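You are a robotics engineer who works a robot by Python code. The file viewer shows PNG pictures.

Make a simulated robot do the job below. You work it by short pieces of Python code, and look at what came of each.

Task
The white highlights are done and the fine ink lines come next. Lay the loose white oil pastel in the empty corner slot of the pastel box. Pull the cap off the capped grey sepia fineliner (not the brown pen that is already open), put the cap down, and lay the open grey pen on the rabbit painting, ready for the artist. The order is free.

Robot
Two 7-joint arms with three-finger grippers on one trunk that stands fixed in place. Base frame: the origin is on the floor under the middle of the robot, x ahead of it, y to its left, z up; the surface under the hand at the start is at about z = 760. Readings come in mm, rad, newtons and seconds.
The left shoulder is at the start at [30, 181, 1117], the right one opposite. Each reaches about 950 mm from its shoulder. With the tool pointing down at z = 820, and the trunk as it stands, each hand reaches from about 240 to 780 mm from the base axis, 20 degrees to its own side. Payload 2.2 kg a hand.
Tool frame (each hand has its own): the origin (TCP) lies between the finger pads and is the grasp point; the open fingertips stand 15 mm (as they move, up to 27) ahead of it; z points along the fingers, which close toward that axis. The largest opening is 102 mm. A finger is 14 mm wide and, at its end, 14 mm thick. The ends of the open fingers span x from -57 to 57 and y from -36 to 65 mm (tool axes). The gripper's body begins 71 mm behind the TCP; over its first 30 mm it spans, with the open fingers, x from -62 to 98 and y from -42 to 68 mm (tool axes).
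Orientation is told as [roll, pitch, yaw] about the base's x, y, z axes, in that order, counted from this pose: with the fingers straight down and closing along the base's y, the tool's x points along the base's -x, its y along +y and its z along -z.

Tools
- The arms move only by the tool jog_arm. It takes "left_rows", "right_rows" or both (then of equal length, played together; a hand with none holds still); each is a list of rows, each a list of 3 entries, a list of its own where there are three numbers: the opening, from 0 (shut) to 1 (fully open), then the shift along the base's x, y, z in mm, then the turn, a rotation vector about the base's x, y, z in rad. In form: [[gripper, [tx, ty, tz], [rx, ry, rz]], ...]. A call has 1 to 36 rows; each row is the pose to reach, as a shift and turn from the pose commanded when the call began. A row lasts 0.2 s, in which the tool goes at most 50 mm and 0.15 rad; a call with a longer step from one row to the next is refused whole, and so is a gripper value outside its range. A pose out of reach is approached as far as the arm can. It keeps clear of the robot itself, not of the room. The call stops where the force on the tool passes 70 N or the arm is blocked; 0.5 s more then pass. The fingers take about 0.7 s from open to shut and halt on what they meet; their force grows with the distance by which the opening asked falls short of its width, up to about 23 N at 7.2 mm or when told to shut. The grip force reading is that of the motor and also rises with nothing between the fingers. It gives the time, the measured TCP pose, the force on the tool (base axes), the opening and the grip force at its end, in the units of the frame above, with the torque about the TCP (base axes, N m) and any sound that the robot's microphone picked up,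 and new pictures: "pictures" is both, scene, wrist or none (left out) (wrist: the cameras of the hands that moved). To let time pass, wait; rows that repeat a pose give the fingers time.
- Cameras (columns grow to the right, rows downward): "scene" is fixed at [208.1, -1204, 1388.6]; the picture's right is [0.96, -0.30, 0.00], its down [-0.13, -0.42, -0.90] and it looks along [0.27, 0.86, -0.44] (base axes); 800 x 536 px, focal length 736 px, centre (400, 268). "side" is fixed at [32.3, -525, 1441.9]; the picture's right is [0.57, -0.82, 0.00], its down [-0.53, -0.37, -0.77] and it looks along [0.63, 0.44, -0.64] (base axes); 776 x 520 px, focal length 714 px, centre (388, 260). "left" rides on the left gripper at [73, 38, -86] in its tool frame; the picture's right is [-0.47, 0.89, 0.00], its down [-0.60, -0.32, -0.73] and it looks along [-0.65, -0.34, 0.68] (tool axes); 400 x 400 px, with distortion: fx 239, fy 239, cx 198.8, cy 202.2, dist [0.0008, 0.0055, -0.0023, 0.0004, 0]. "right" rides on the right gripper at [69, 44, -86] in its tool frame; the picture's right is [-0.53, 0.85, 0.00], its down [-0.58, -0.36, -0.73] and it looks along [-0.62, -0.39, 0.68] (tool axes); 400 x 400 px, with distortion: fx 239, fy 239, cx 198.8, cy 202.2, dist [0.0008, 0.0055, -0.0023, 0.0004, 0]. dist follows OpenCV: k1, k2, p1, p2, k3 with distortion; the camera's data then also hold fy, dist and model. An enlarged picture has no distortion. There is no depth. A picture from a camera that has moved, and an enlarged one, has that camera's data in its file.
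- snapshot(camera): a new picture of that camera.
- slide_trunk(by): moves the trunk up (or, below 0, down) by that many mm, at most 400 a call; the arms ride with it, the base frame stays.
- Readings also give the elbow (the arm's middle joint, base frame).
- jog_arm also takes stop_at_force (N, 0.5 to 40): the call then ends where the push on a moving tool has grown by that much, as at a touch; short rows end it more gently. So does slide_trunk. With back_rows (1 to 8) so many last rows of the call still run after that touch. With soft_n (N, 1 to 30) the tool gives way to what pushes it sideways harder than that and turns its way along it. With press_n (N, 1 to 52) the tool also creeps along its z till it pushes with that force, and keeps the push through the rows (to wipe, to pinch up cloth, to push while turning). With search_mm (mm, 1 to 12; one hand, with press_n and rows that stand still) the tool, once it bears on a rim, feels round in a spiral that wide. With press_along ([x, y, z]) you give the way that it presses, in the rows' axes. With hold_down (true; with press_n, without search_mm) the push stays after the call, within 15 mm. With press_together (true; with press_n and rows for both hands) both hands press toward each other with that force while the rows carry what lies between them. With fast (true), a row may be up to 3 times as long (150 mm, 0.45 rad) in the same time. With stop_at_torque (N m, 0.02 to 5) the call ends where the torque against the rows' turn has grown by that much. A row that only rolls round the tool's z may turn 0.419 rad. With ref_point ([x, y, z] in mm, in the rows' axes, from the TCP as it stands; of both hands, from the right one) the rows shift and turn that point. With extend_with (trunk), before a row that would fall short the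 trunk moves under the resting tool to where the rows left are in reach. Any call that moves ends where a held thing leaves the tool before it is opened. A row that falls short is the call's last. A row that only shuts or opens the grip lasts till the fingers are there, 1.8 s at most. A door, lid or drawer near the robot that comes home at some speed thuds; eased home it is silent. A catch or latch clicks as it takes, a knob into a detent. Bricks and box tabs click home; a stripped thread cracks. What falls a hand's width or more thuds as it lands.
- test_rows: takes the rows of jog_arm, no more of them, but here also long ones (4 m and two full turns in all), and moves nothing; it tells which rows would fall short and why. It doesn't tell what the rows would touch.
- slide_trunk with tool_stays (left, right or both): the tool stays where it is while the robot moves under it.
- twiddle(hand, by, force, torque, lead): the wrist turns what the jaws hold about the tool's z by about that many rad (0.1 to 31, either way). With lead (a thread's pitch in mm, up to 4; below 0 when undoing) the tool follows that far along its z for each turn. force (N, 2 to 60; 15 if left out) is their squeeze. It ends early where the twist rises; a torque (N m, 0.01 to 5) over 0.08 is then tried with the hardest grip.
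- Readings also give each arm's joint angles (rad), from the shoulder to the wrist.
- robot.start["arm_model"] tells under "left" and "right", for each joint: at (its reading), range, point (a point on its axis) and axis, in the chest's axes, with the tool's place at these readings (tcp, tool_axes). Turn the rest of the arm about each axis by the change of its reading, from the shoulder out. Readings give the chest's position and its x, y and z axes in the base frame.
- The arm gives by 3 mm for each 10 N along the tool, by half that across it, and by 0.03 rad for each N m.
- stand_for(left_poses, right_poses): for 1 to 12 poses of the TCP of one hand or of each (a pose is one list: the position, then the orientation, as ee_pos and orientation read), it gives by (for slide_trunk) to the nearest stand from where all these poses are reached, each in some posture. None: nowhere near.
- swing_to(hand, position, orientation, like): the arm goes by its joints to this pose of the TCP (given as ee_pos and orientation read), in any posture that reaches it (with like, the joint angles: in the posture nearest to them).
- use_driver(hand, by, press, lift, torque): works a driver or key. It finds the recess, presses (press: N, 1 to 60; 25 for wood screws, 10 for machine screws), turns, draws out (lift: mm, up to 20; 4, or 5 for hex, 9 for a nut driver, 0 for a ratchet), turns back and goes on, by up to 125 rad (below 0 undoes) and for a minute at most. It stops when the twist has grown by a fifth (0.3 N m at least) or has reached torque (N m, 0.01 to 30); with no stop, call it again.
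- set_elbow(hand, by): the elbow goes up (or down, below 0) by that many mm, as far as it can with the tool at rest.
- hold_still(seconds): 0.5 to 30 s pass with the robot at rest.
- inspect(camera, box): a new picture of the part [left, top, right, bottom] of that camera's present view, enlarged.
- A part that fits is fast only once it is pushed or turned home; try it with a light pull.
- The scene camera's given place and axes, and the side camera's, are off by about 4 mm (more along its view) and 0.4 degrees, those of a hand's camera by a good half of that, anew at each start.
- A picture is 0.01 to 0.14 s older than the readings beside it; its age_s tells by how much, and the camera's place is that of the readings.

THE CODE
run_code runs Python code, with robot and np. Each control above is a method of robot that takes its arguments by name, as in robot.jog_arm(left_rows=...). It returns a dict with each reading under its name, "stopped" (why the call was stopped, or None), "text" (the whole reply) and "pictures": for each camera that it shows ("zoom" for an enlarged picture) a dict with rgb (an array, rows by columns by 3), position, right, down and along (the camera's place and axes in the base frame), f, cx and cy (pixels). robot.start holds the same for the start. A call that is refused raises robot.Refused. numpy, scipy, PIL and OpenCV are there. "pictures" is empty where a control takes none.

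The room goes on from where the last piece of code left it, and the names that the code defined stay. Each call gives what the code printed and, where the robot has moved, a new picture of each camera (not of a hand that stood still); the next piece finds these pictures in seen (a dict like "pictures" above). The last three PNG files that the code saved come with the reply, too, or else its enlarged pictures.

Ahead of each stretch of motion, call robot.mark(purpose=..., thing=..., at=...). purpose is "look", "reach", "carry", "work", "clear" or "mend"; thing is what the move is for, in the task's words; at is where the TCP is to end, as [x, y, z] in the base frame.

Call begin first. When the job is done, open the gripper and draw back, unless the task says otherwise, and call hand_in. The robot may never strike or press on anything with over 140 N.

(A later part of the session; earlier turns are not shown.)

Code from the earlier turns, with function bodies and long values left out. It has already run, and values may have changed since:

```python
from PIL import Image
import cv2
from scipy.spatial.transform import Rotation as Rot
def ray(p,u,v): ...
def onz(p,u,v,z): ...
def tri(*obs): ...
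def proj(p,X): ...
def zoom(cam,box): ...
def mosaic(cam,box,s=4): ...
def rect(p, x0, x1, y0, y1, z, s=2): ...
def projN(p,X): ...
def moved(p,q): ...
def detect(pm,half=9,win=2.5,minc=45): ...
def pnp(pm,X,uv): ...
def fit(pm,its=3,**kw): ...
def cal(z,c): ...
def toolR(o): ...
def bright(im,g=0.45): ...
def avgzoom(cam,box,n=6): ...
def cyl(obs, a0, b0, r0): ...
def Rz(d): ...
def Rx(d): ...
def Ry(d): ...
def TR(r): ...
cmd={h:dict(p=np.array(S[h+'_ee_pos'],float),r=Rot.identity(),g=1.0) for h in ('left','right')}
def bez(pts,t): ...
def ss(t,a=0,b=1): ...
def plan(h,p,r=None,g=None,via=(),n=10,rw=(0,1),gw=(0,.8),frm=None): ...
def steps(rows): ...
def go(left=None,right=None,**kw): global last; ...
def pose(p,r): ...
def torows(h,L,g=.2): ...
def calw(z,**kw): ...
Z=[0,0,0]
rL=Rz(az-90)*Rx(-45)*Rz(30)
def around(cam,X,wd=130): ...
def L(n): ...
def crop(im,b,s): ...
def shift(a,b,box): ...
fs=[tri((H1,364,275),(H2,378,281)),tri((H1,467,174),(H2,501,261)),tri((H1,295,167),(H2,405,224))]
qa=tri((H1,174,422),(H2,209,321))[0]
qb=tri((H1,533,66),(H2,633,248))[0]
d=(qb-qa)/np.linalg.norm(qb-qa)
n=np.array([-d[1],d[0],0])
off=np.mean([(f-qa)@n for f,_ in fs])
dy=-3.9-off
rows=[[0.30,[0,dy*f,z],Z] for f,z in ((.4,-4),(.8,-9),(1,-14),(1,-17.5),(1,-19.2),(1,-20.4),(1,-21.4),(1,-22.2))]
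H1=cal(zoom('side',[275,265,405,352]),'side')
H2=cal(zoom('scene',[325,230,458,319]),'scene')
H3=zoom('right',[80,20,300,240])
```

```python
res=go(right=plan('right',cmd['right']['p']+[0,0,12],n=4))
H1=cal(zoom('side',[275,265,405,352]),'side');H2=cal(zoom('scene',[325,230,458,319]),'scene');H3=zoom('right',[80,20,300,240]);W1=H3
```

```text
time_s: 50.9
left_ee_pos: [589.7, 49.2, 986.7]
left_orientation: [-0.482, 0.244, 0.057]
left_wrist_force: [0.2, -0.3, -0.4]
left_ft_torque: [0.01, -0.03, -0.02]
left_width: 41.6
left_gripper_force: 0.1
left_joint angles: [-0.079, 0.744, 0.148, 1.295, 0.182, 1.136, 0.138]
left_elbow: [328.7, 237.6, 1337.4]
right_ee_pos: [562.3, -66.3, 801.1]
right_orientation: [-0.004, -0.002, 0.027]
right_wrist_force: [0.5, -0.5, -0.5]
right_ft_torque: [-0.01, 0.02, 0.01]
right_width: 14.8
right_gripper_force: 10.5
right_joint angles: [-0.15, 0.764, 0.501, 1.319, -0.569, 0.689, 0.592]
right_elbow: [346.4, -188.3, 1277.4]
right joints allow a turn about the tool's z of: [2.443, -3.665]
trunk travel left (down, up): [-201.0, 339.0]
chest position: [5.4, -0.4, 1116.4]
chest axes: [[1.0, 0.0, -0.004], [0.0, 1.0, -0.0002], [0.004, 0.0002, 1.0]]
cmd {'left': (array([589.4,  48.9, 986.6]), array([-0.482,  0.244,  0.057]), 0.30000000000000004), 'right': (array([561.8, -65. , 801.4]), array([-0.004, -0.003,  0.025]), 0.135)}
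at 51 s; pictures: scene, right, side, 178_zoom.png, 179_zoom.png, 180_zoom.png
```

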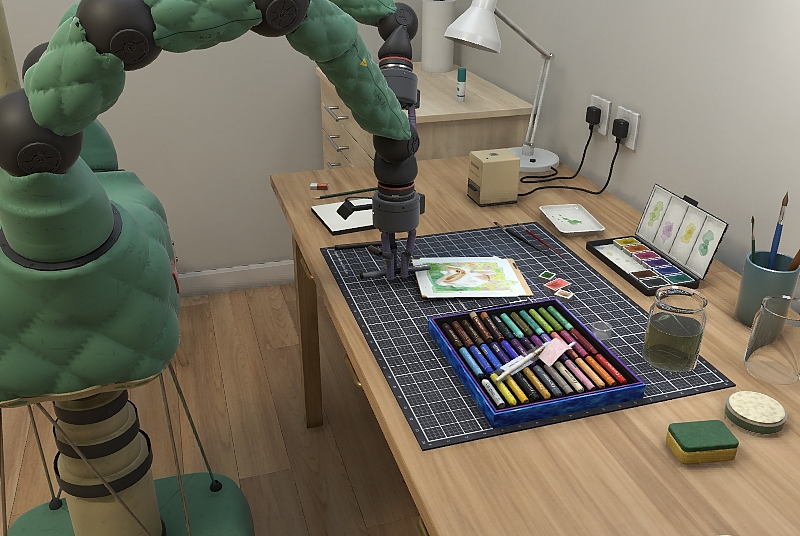

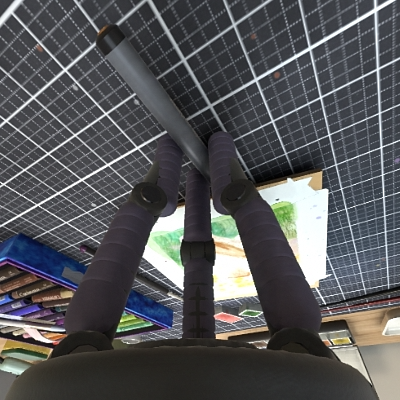

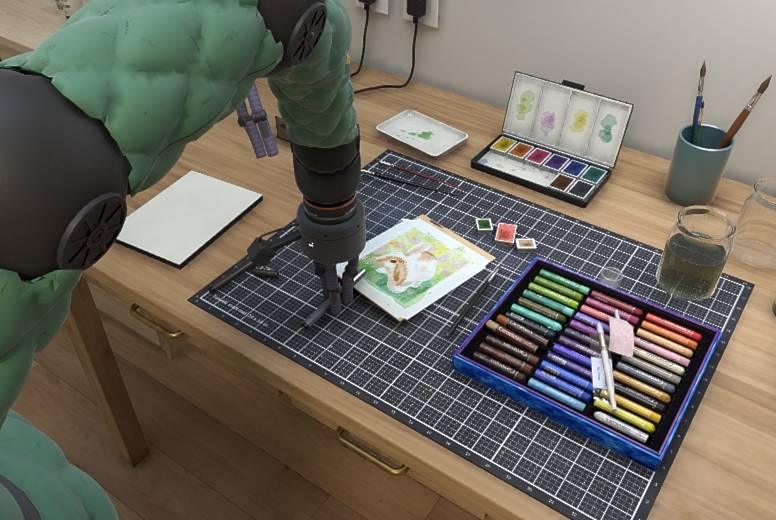

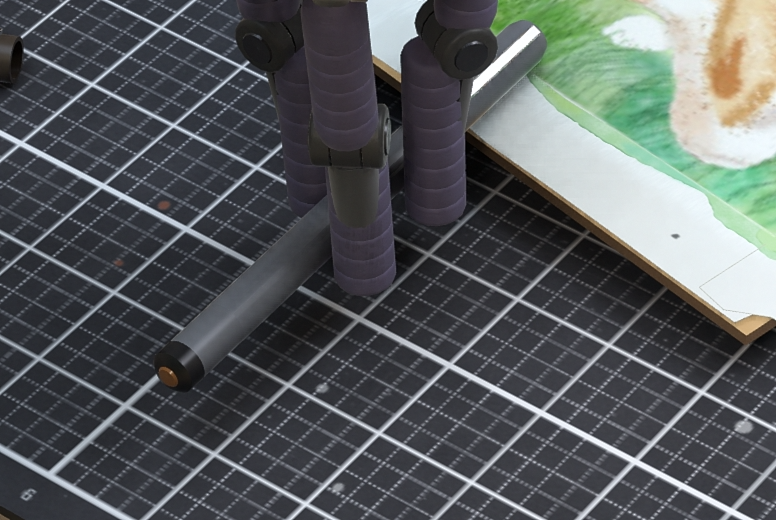

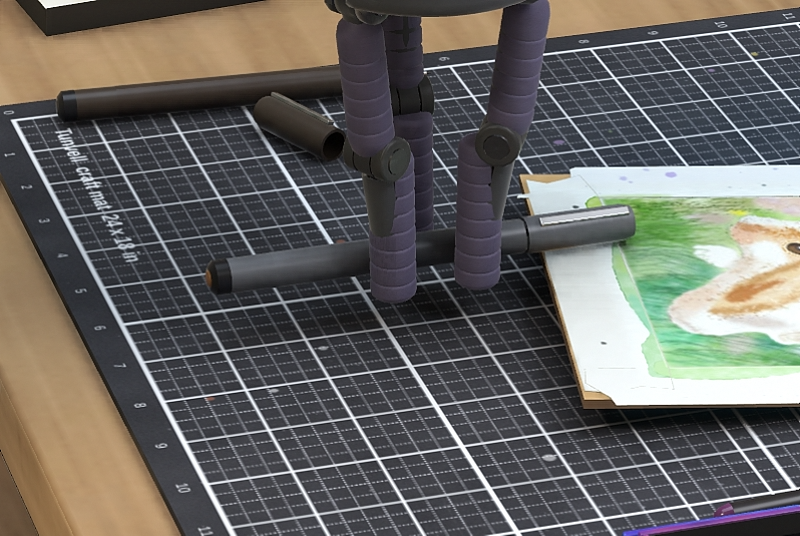

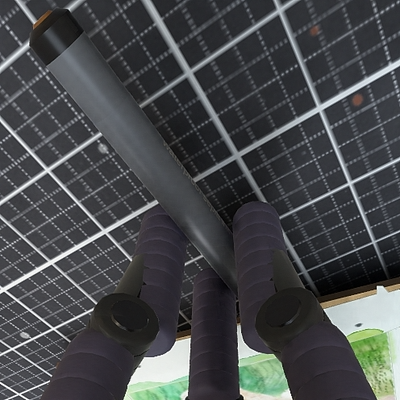

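```python
print('butt',tri((H1,168,377),(H2,209,279)),'end',tri((H1,529,38),(H2,632,224)),'dot',tri((H1,676,236),(H2,604,343)))
def handpts(p,r,g,hand):
    R=TR(r);pts=[]
    rr=8.1+50*g
    for t in np.radians([90,210,330]):
        e=np.array([np.cos(t),np.sin(t),0])
        for zz in (20,10,0,-10): pts.append((*(e*rr+[0,0,zz]),7))
        pts.append((*(e*(rr+8)+[0,0,-22]),11))
        for f in (.3,.6,.9): pts.append((*(e*((rr+8)*(1-f)+30*f)+[0,0,-22-50*f]),9))
    for zz in (-81,-100,-125):
        for t in np.radians(range(0,360,20)): pts.append((32*np.cos(t),32*np.sin(t),zz,11))
    for zz in (-92,-115):
        for y in (-10,10): pts.append((-52,y,zz,13))
    c=np.array([73,38.]) if hand=='left' else np.array([69,44.]);e=c/np.linalg.norm(c)
    pts.append((*(e*92),-96,24));pts.append((*(e*60),-103,11))
    for zz,q in ((-150,34),(-180,40),(-228,52)): pts.append((0,0,zz,q))
    pts=np.array(pts,float);return np.array(p)+pts[:,:3]@R.T,pts[:,3]
def clear(a,b):
    (A,ra),(B,rb)=a,b;return round(float((np.linalg.norm(A[:,None]-B[None],axis=2)-ra[:,None]-rb[None]).min()))
Rn=handpts([562,-66,792],cmd['right']['r'],.15,'right')
for psi in (0,-15,-25):
    rP=Rx(-28)*Rz(psi);R=TR(rP)
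    tip=R@[0,23,27.5];dn=np.array([0,0,-1.]);dn=dn-R[:,2]*(dn@R[:,2]);dn/=np.linalg.norm(dn);low=tip+6*dn
    pP=np.array([684,-58.5,765.7])-low
    rows=plan('left',pP+[0,0,4],rP,0.30,via=[[680,30,950],pP+[0,10,70]],n=13,rw=(0,.7))
    print(psi,pP,steps(rows),[clear(handpts(cmd['left']['p']+r[1],Rot.from_rotvec(r[2])*cmd['left']['r'],.35,'left'),Rn) for r in rows],robot.test_rows(left_rows=rows)['text'])
```

```text
butt (array([495.7, -62.9, 781.7]), array([0.1, 0.1])) end (array([632. , -58.3, 778.5]), array([0., 0.])) dot (array([ 600.3, -123.1,  774.6]), array([0.1, 0.1]))
0 [684.    -71.195 803.596] (np.float64(29.8), np.float64(0.041)) [42, 43, 42, 43, 34, 21, 20, 15, 16, 21, 20, 18, 18] every row is in reach
-15 [678.047 -70.503 803.228] (np.float64(29.5), np.float64(0.076)) [42, 44, 44, 45, 35, 21, 16, 11, 8, 13, 15, 13, 13] every row is in reach
-25 [674.28  -69.292 802.584] (np.float64(29.3), np.float64(0.103)) [42, 44, 44, 46, 36, 22, 15, 12, 7, 11, 13, 10, 10] every row is in reach
at 53 s; pictures: scene, side
```

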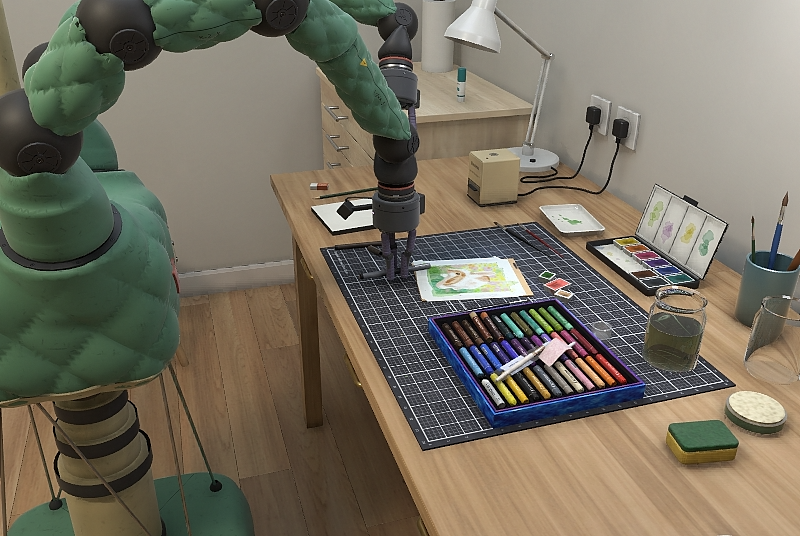

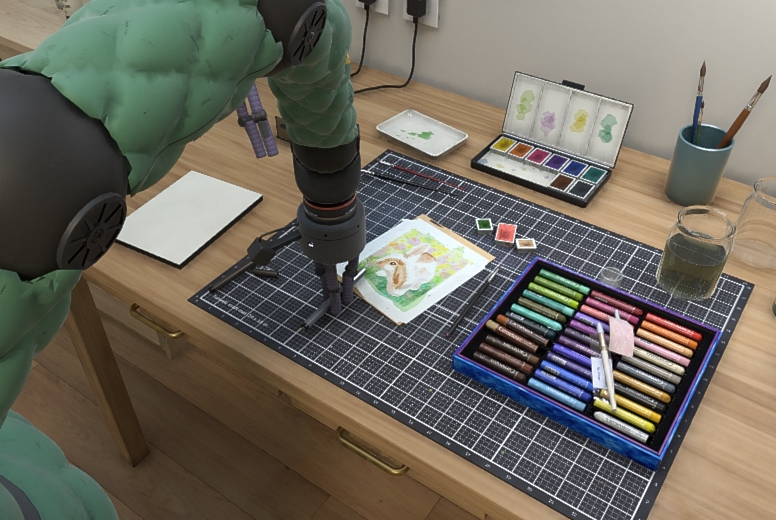

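```python
H1=cal(zoom('side',[275,255,405,342]),'side');H2=cal(zoom('scene',[325,230,458,319]),'scene');H3=zoom('right',[80,20,300,240]);W2=H3
```

```text
at 53 s; pictures: 186_zoom.png, 187_zoom.png, 188_zoom.png
```

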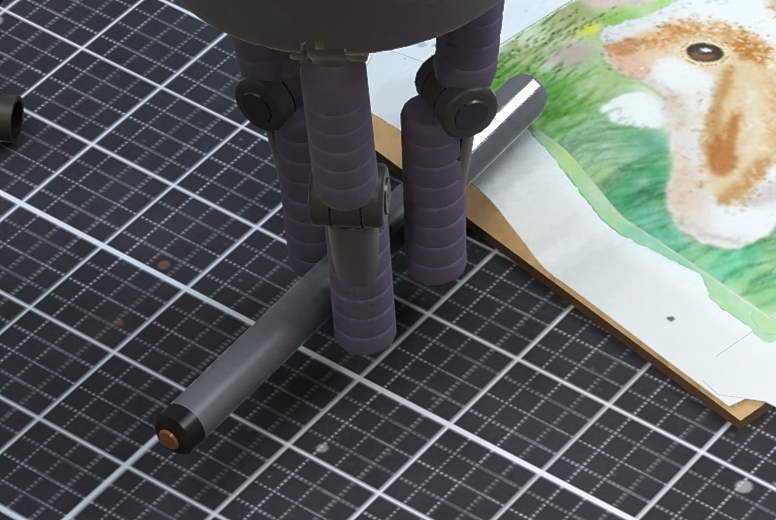

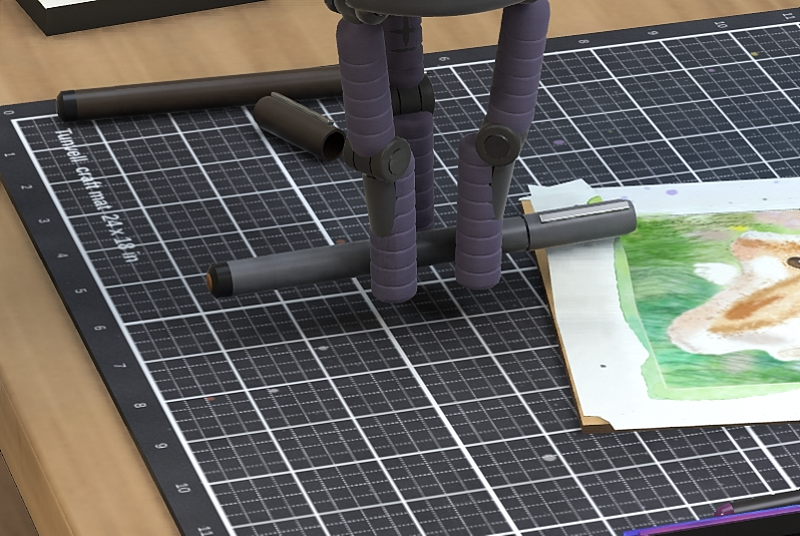

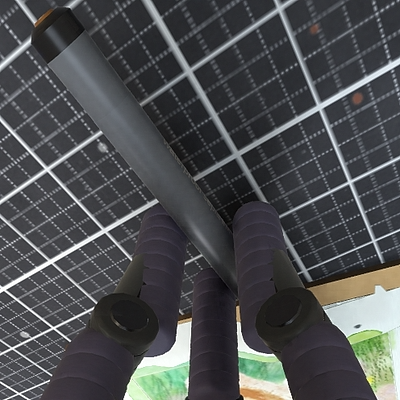

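```python
J1=zoom('left',[185,60,255,130]);J2=zoom('left',[150,70,280,200]);J3=zoom('right',[215,160,335,280])
Image.fromarray(np.hstack([cv2.resize(j['rgb'],None,fx=1.6,fy=1.6,interpolation=cv2.INTER_CUBIC) for j in (J1,J2,J3)])).save('cmp.png')
Image.fromarray(np.hstack([crop(H2['rgb'],[490,160,690,330],4),crop(H1['rgb'],[420,60,620,230],4)])).save('k1.png')
K1=cal(zoom('side',[290,200,510,360]),'side');Image.fromarray(K1['rgb']).save('k3.png')
```

```text
at 53 s; pictures: cmp.png, k1.png, k3.png
```

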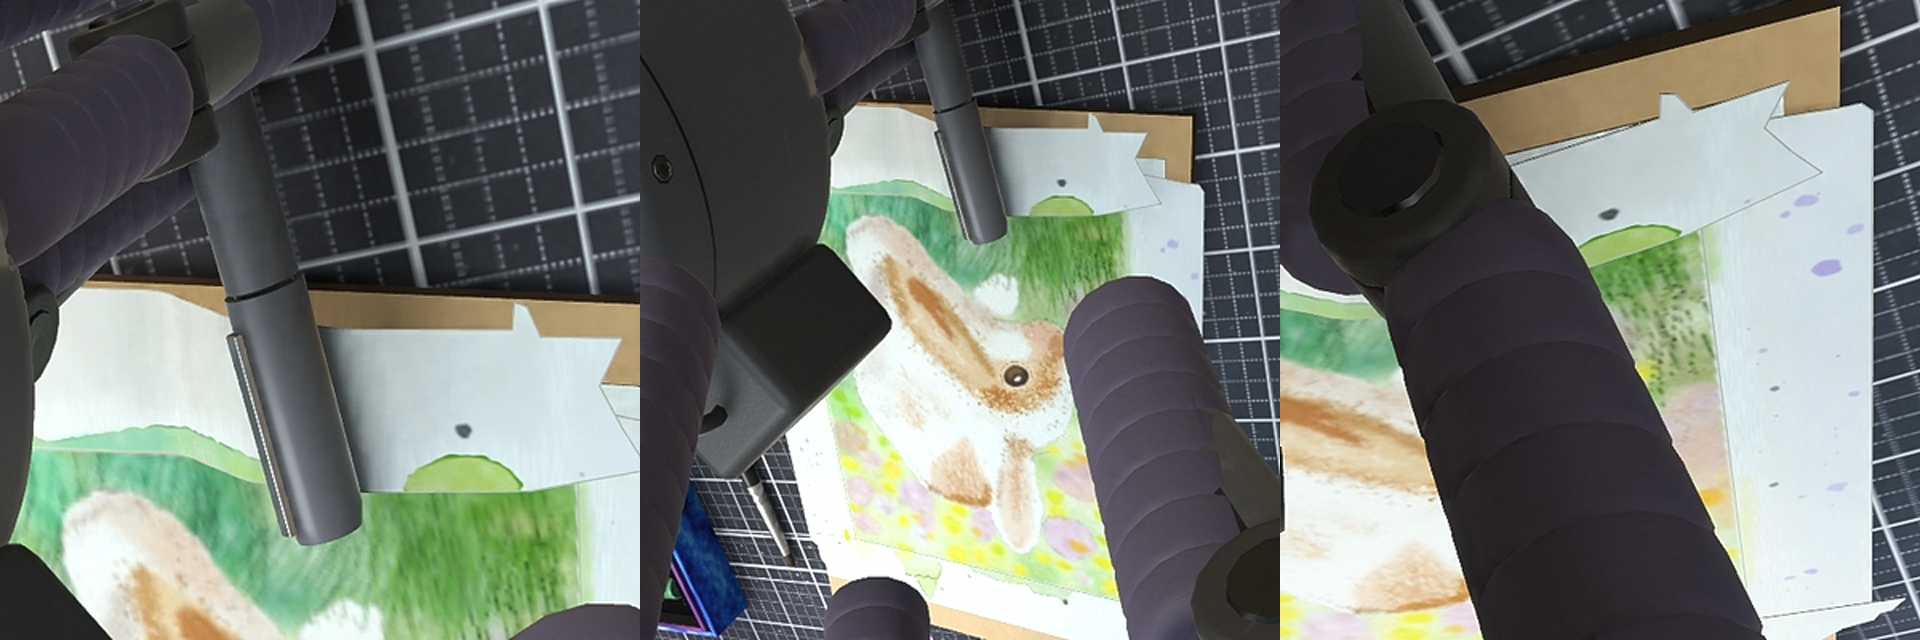

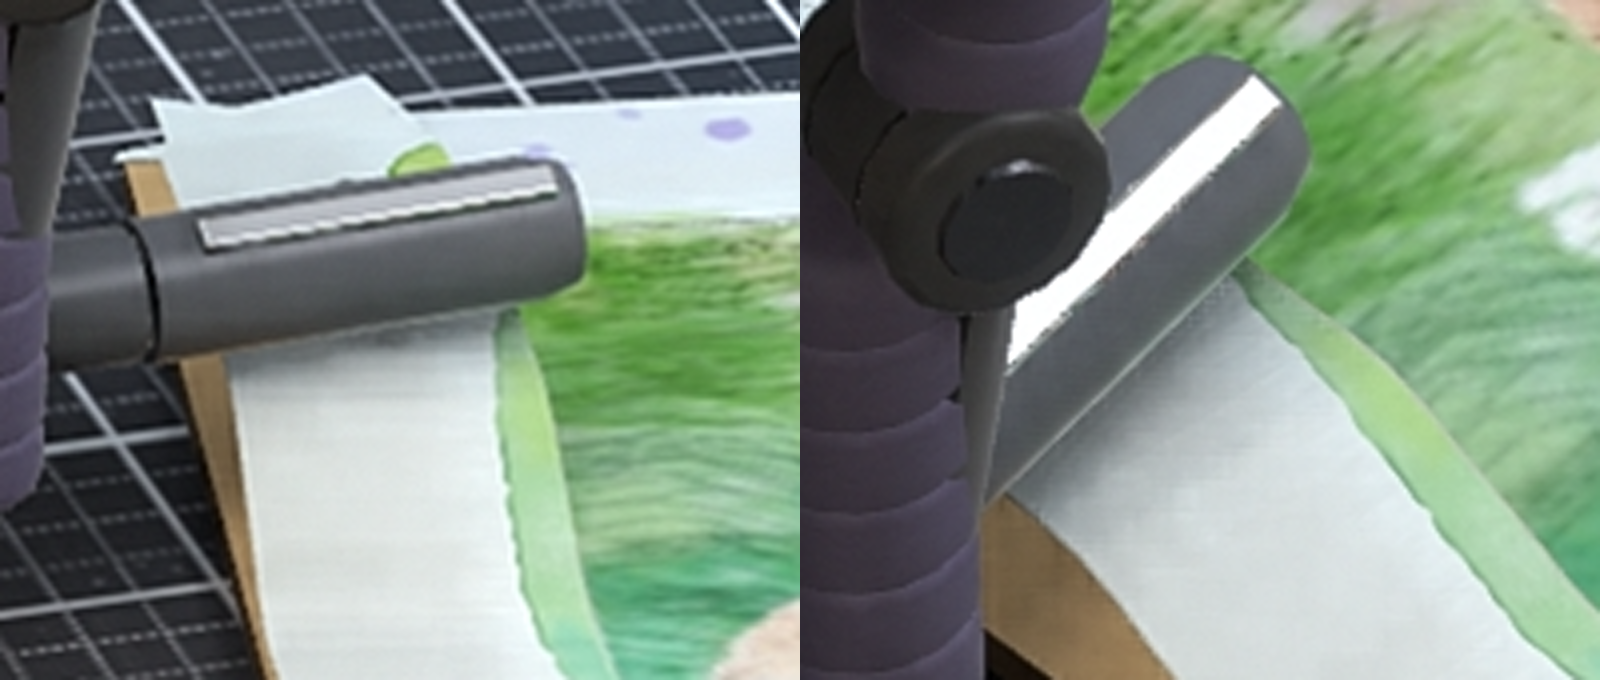

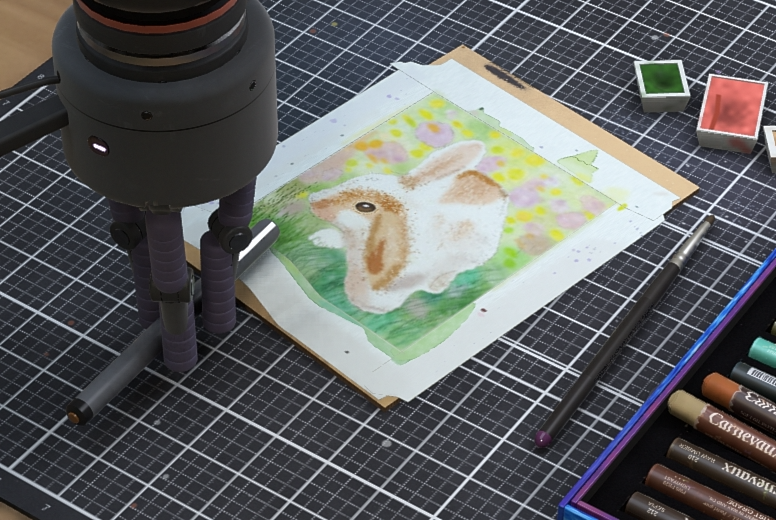

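```python
print('butt',tri((H1,169,439),(H2,209,283)),'end',tri((H1,530,92),(H2,633,218)),'dot',tri((H1,671,319),(H2,603,366)),'corner',onz(H1,742,421,765))
R=TR(rL);dn=np.array([0,0,-1.]);dn=dn-R[:,2]*(dn@R[:,2]);dn/=np.linalg.norm(dn)
gL=0.04
low=R@[0,8.1+50*gL,26]+6.3*dn
cp=np.array([617,-38,765.7]);pP=cp-low;print(low,pP)
rowsL=plan('left',pP+[0,3,13],rL,gL,via=[[610,50,900],pP+[0,25,50]],n=12,rw=(0,.6),gw=(0,.6))
rowsR=plan('right',cmd['right']['p']+[0,0,-8.3],n=5);rowsR+=[rowsR[-1]]*7
print(steps(rowsL),[clear(handpts(cmd['left']['p']+r[1],Rot.from_rotvec(r[2])*cmd['left']['r'],r[0]+.05,'left'),Rn) for r in rowsL],clear(handpts(pP,rL,gL,'left'),Rn))
print(robot.test_rows(left_rows=rowsL+torows('left',[(pP,rL)],gL),right_rows=rowsR+[rowsR[-1]])['text'])
```

```text
butt (array([495.8, -62.8, 780.5]), array([0.2, 0.2])) end (array([632.1, -58.6, 780.6]), array([0.1, 0.1])) dot (array([ 600.8, -121.3,  765.9]), array([0.1, 0.1])) corner [ 584.012 -152.363  765.   ]
[ -7.394  -5.551 -29.025] [624.394 -32.449 794.725]
(np.float64(26.3), np.float64(0.053)) [44, 46, 47, 39, 34, 26, 25, 30, 26, 27, 25, 25] 30
every row is in reach
at 53 s; pictures: scene, side
```

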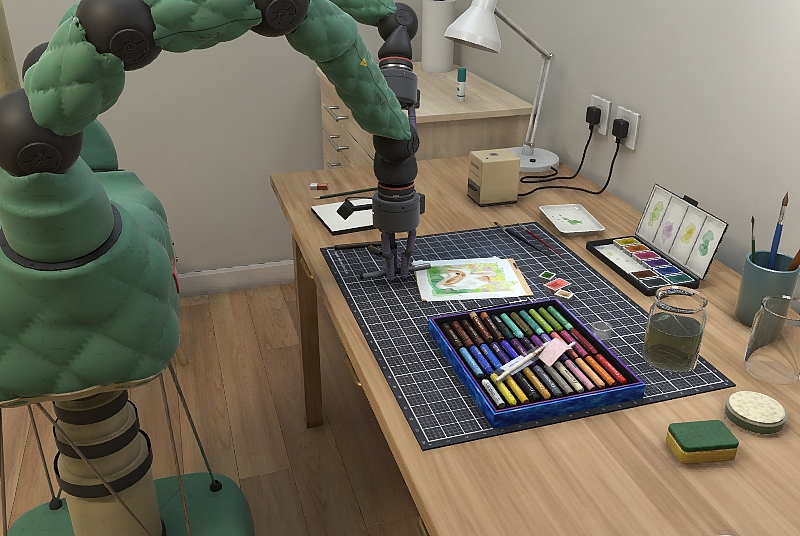

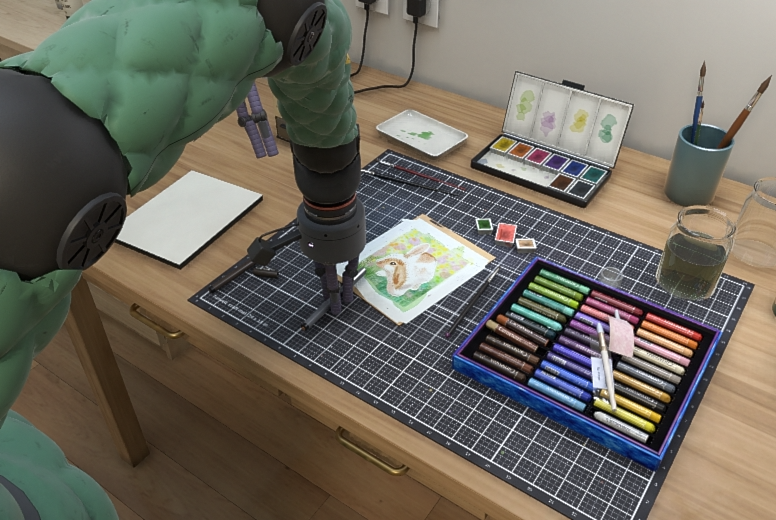

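```python
robot.mark(purpose='mend',thing="the rabbit painting's tape, caught on the fineliner's cap",at=pP.round().tolist())
res=go(left=rowsL,right=rowsR)
H1=cal(zoom('side',[290,230,420,317]),'side');H2=cal(zoom('scene',[345,225,478,314]),'scene');H3=zoom('left',[120,70,280,230])
```

```text
time_s: 56.5
left_ee_pos: [623.0, -29.4, 808.4]
left_orientation: [-0.715, 0.357, 0.035]
left_wrist_force: [0.3, 0.7, -0.5]
left_ft_torque: [0.03, 0.02, 0.0]
left_width: 3.4
left_gripper_force: 0.0
left_joint angles: [-0.01, 1.236, 0.161, 0.934, 0.443, 1.11, -0.033]
left_elbow: [396.5, 198.8, 1169.3]
right_ee_pos: [563.1, -67.4, 792.4]
right_orientation: [-0.004, -0.004, 0.027]
right_wrist_force: [0.5, -0.1, 0.7]
right_ft_torque: [-0.01, 0.01, -0.02]
right_width: 14.8
right_gripper_force: 10.7
right_joint angles: [-0.145, 0.777, 0.506, 1.312, -0.581, 0.675, 0.599]
right_elbow: [348.0, -190.0, 1272.9]
left joints allow a turn about the tool's z of: [2.967, -2.967]
right joints allow a turn about the tool's z of: [2.443, -3.665]
trunk travel left (down, up): [-201.0, 339.0]
chest position: [5.6, -0.6, 1116.4]
chest axes: [[1.0, 0.0, -0.0041], [0.0, 1.0, 0.0], [0.0041, 0.0, 1.0]]
cmd {'left': (array([624.394, -29.449, 807.725]), array([-0.714,  0.361,  0.039]), 0.03999999999999998), 'right': (array([561.8, -65. , 793.1]), array([-0.004, -0.003,  0.025]), 0.135)}
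at 57 s; pictures: scene, right, left, side, 196_zoom.png, 197_zoom.png, 198_zoom.png
```

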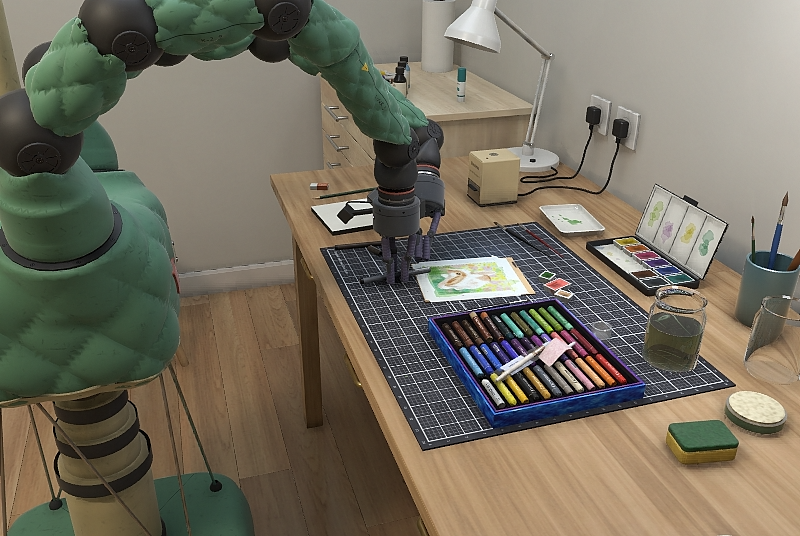

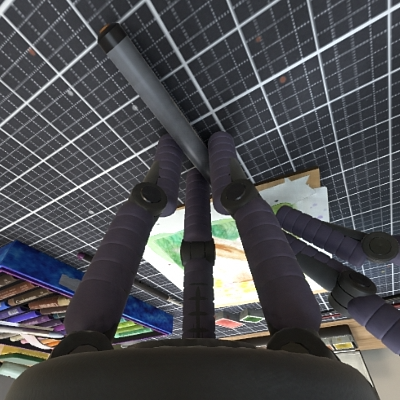

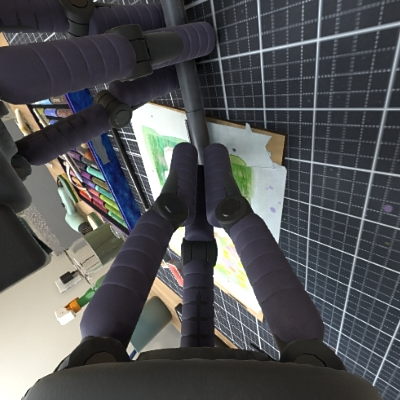

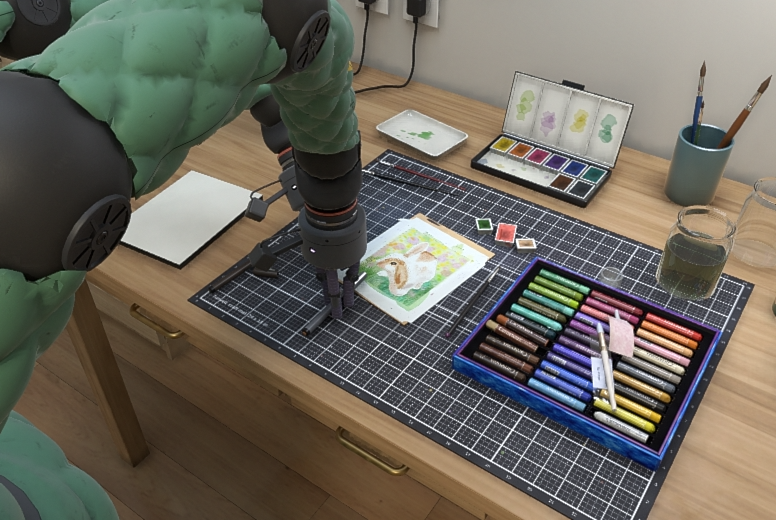

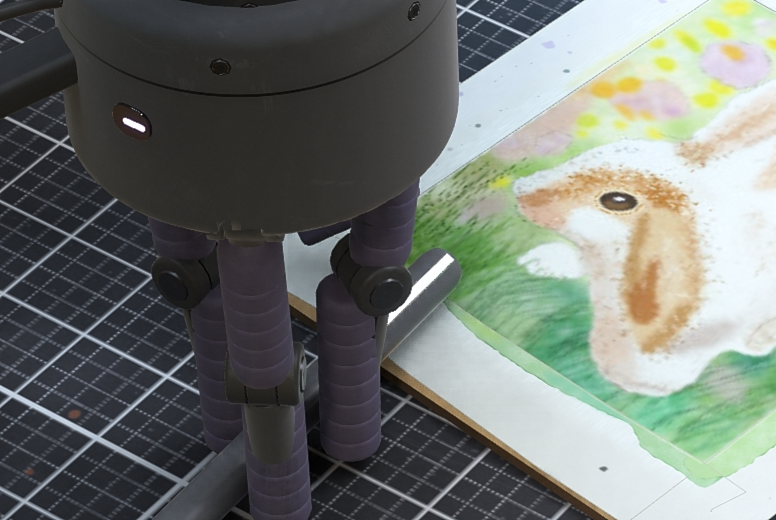

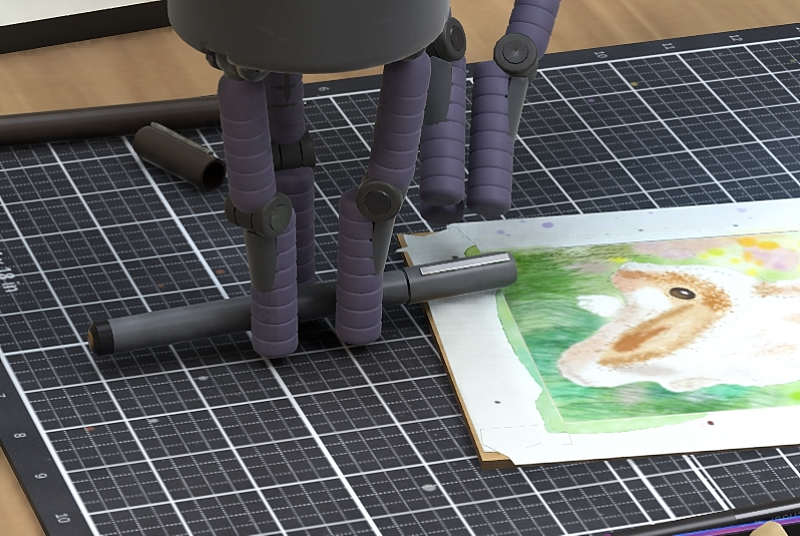

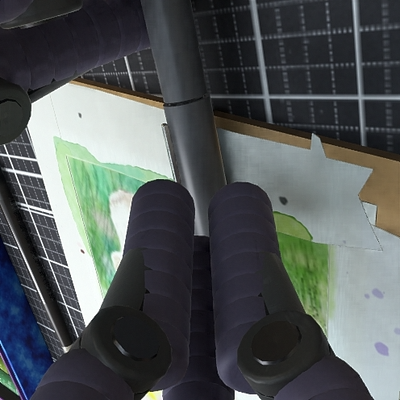

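```python
LW=mosaic('left',[0,0,400,400],2);lw=calw(LW,win=4.5,minc=20)
def like(z,c):
    o=dict(z)
    for k in ('position','right','down','along'): o[k]=c[k]
    return o
h3=like(H3,lw)
Rl=toolR(res['left_orientation']);pl=np.array(res['left_ee_pos'])
for t in (90,210,330):
    X=pl+Rl@[9.8*np.cos(np.radians(t)),9.8*np.sin(np.radians(t)),25.5];print(t,X,proj(H2,X),proj(h3,X),proj(H1,X))
print('tape dot',onz(h3,283,201,767),'tape edges',onz(h3,260,137,767),onz(h3,312,241,767),'cap end',tri((H1,444,268),(H2,513,269)),'seam',tri((H2,406,285),(h3,183,104)))
print(tri((H2,441,197),(h3,163,199)),tri((H2,441,215),(h3,239,201)))
Image.fromarray(bright(crop(H2['rgb'],[390,150,560,320],5),.7)).save('k1.png')
```

```text
n 32 err 0.07 true-minus-given [ 0.961  0.159 -1.89 ]
90 [614.357 -39.027 784.339] [438.082 218.221] [237.544 199.521] [328.262 237.863]
210 [626.059 -49.724 790.403] [485.307 210.383] [196.208 250.22 ] [393.863 208.687]
330 [610.165 -50.28  796.335] [437.583 200.29 ] [160.175 196.705] [353.515 226.844]
tape dot [622.344 -41.724 767.   ] tape edges [606.825 -46.1   767.   ] [631.763 -34.172 767.   ] cap end (array([631.6, -60. , 773.8]), array([0.5, 0.5])) seam (array([596.7, -61.7, 774.7]), array([0.3, 0.3]))
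(array([611.1, -49.5, 796.6]), array([0.5, 0.5])) (array([615. , -38.5, 784.8]), array([0.5, 0.5]))
at 60 s; pictures: k1.png
```

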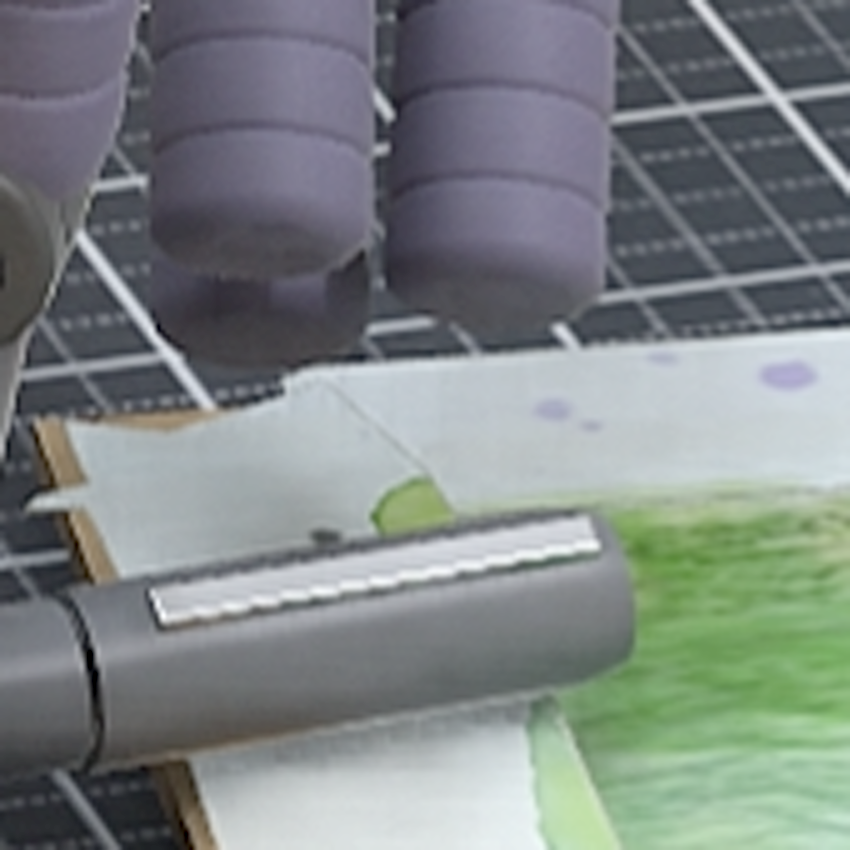

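```python
res=go(left=plan('left',cmd['left']['p']+[1.5,-0.5,-15.5],n=4),stop_at_force=3)
res=go(left=[[gL,Z,Z]]*4,press_n=9,press_along=[0,0,-1],hold_down=True)
H1=cal(zoom('side',[290,230,420,317]),'side');H2=cal(zoom('scene',[345,225,478,314]),'scene');H3=zoom('left',[120,40,300,220])
```

```text
time_s: 64.3
left_ee_pos: [625.5, -29.5, 797.4]
left_orientation: [-0.717, 0.359, 0.035]
left_wrist_force: [-0.6, -0.2, -0.1]
left_ft_torque: [0.01, -0.02, 0.0]
left_width: 3.4
left_gripper_force: 0.0
left_joint angles: [-0.005, 1.269, 0.155, 0.906, 0.442, 1.112, -0.038]
left_elbow: [400.2, 195.2, 1159.5]
right_ee_pos: [563.2, -67.5, 792.6]
right_orientation: [-0.004, -0.004, 0.027]
right_wrist_force: [1.1, 0.1, 0.2]
right_ft_torque: [0.0, 0.08, -0.03]
right_width: 14.8
right_gripper_force: 10.7
right_joint angles: [-0.145, 0.777, 0.506, 1.312, -0.579, 0.677, 0.599]
right_elbow: [348.0, -190.0, 1272.9]
left joints allow a turn about the tool's z of: [2.967, -2.967]
trunk travel left (down, up): [-201.0, 339.0]
chest position: [5.7, -0.6, 1116.4]
chest axes: [[1.0, 0.0, -0.0042], [0.0, 1.0, 0.0], [0.0042, 0.0, 1.0]]
stopped in row 4 (left hand): the force on the tool changed by as much as was asked; the commanded pose now lies on the row's line, as far along as the tool got
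cmd {'left': (array([625.5, -29.5, 797.4]), array([-0.717,  0.359,  0.035]), 0.03999999999999998), 'right': (array([561.8, -65. , 793.1]), array([-0.004, -0.003,  0.025]), 0.135)}
time_s: 65.4
left_ee_pos: [624.4, -29.2, 794.0]
left_orientation: [-0.718, 0.362, 0.035]
left_wrist_force: [-2.8, 2.2, 8.1]
left_mean force: [-2.25, 1.81, 5.46]
left_still pressing with: 9
left_ft_torque: [0.03, 0.11, -0.05]
left_width: 2.7
left_gripper_force: 0.0
left_joint angles: [0.0, 1.285, 0.152, 0.89, 0.44, 1.119, -0.038]
left_elbow: [401.2, 196.4, 1155.9]
right_ee_pos: [563.5, -66.9, 794.0]
right_orientation: [-0.003, -0.005, 0.024]
right_wrist_force: [1.0, -0.4, -0.3]
right_mean force: [1.18, -0.36, 0.36]
right_ft_torque: [0.02, 0.0, -0.02]
right_width: 14.8
right_gripper_force: 10.6
right_joint angles: [-0.145, 0.778, 0.504, 1.311, -0.579, 0.677, 0.597]
right_elbow: [348.0, -190.0, 1272.9]
left joints allow a turn about the tool's z of: [2.967, -2.967]
trunk travel left (down, up): [-201.0, 339.0]
chest position: [4.7, -0.3, 1116.5]
chest axes: [[1.0, 0.0001, -0.0033], [-0.0001, 1.0, -0.0003], [0.0033, 0.0003, 1.0]]
cmd {'left': (array([625.5, -29.5, 797.4]), array([-0.717,  0.359,  0.035]), 0.04), 'right': (array([561.8, -65. , 793.1]), array([-0.004, -0.003,  0.025]), 0.135)}
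at 66 s; pictures: scene, left, side, 212_zoom.png, 213_zoom.png, 214_zoom.png
```

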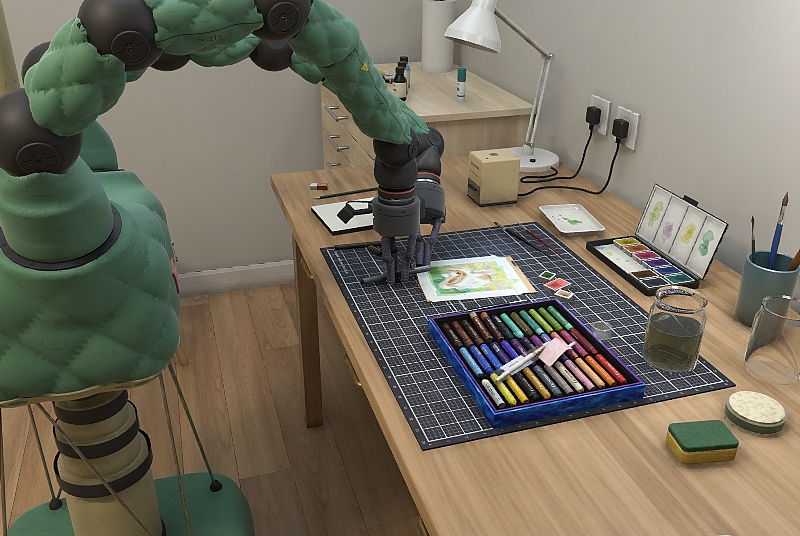

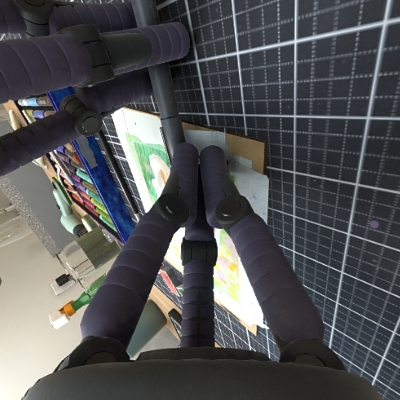

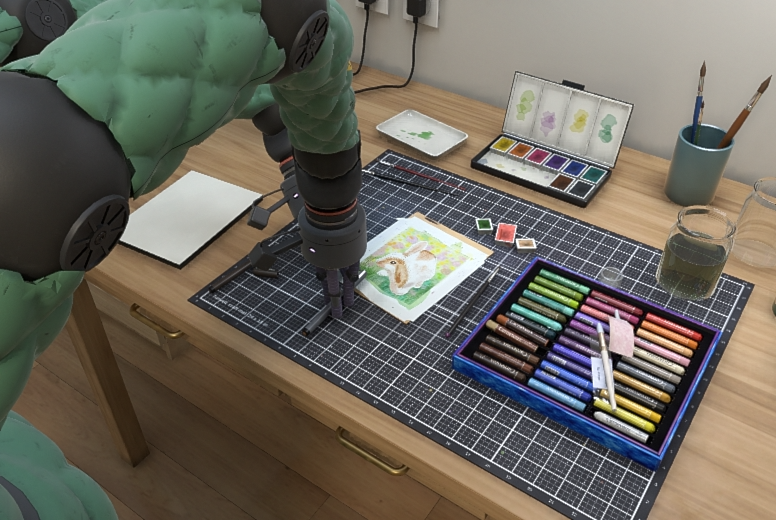

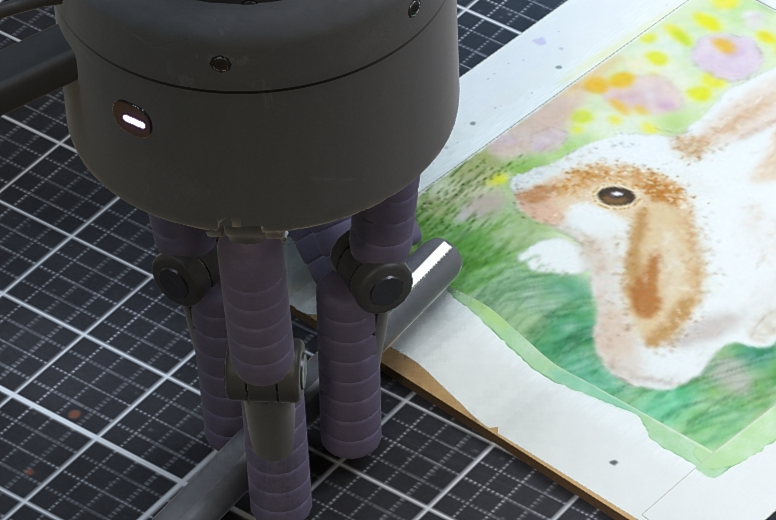

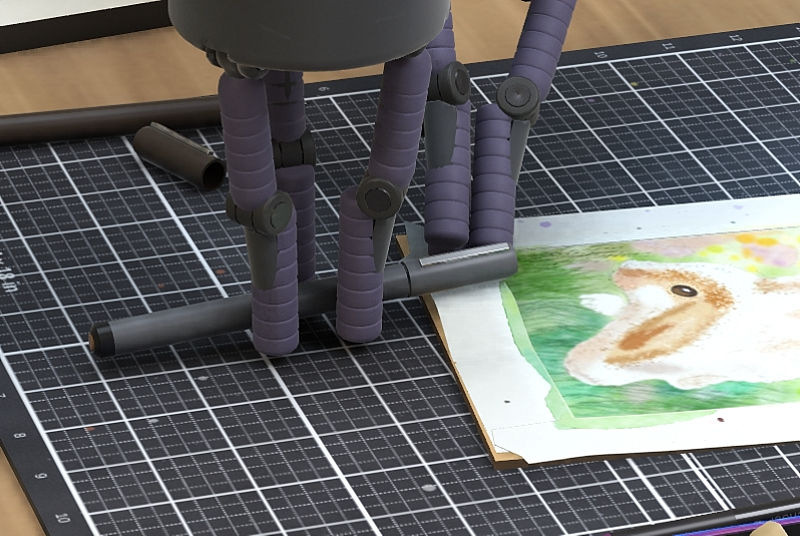

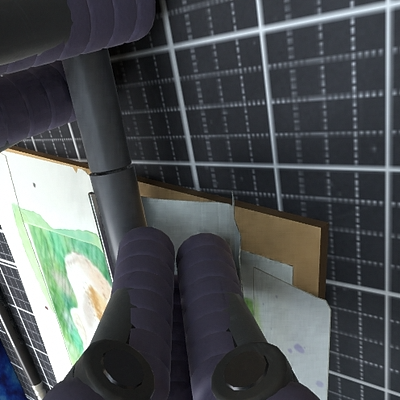

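```python
ax=np.array([-1,-.03,0.])
robot.mark(purpose='mend',thing='grey sepia fineliner, drawn off the tape',at=[528,-68,794])
res=go(right=[[0.0,(ax*s).tolist(),Z] for s in (0,1,3,5,7,9,11,12)],stop_at_force=6)
H1=cal(zoom('side',[290,230,420,317]),'side');H2=cal(zoom('scene',[345,225,478,314]),'scene');H3=zoom('left',[120,40,300,220])
```

```text
time_s: 68.3
left_ee_pos: [626.2, -28.7, 794.1]
left_orientation: [-0.72, 0.358, 0.036]
left_wrist_force: [-1.7, 0.8, 10.1]
left_still pressing with: 9
left_ft_torque: [-0.03, 0.12, -0.04]
left_width: 3.2
left_gripper_force: 0.0
left_joint angles: [0.0, 1.285, 0.152, 0.89, 0.442, 1.117, -0.04]
left_elbow: [401.2, 196.4, 1155.9]
right_ee_pos: [551.0, -67.9, 794.2]
right_orientation: [-0.002, -0.005, 0.028]
right_wrist_force: [-0.4, 0.7, -0.6]
right_ft_torque: [-0.02, 0.04, -0.01]
right_width: 14.4
right_gripper_force: 23.4
right_joint angles: [-0.147, 0.749, 0.527, 1.346, -0.597, 0.656, 0.621]
right_elbow: [341.2, -192.7, 1277.7]
right joints allow a turn about the tool's z of: [2.443, -3.665]
trunk travel left (down, up): [-201.0, 339.0]
chest position: [4.7, -0.4, 1116.4]
chest axes: [[1.0, 0.0, -0.0033], [0.0, 1.0, -0.0002], [0.0033, 0.0002, 1.0]]
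heard: pop
cmd {'left': (array([625.5, -29.5, 797.4]), array([-0.717,  0.359,  0.035]), 0.04), 'right': (array([549.8 , -65.36, 793.1 ]), array([-0.004, -0.003,  0.025]), 0.0)}
at 68 s; pictures: scene, right, side, 217_zoom.png, 218_zoom.png, 219_zoom.png
```

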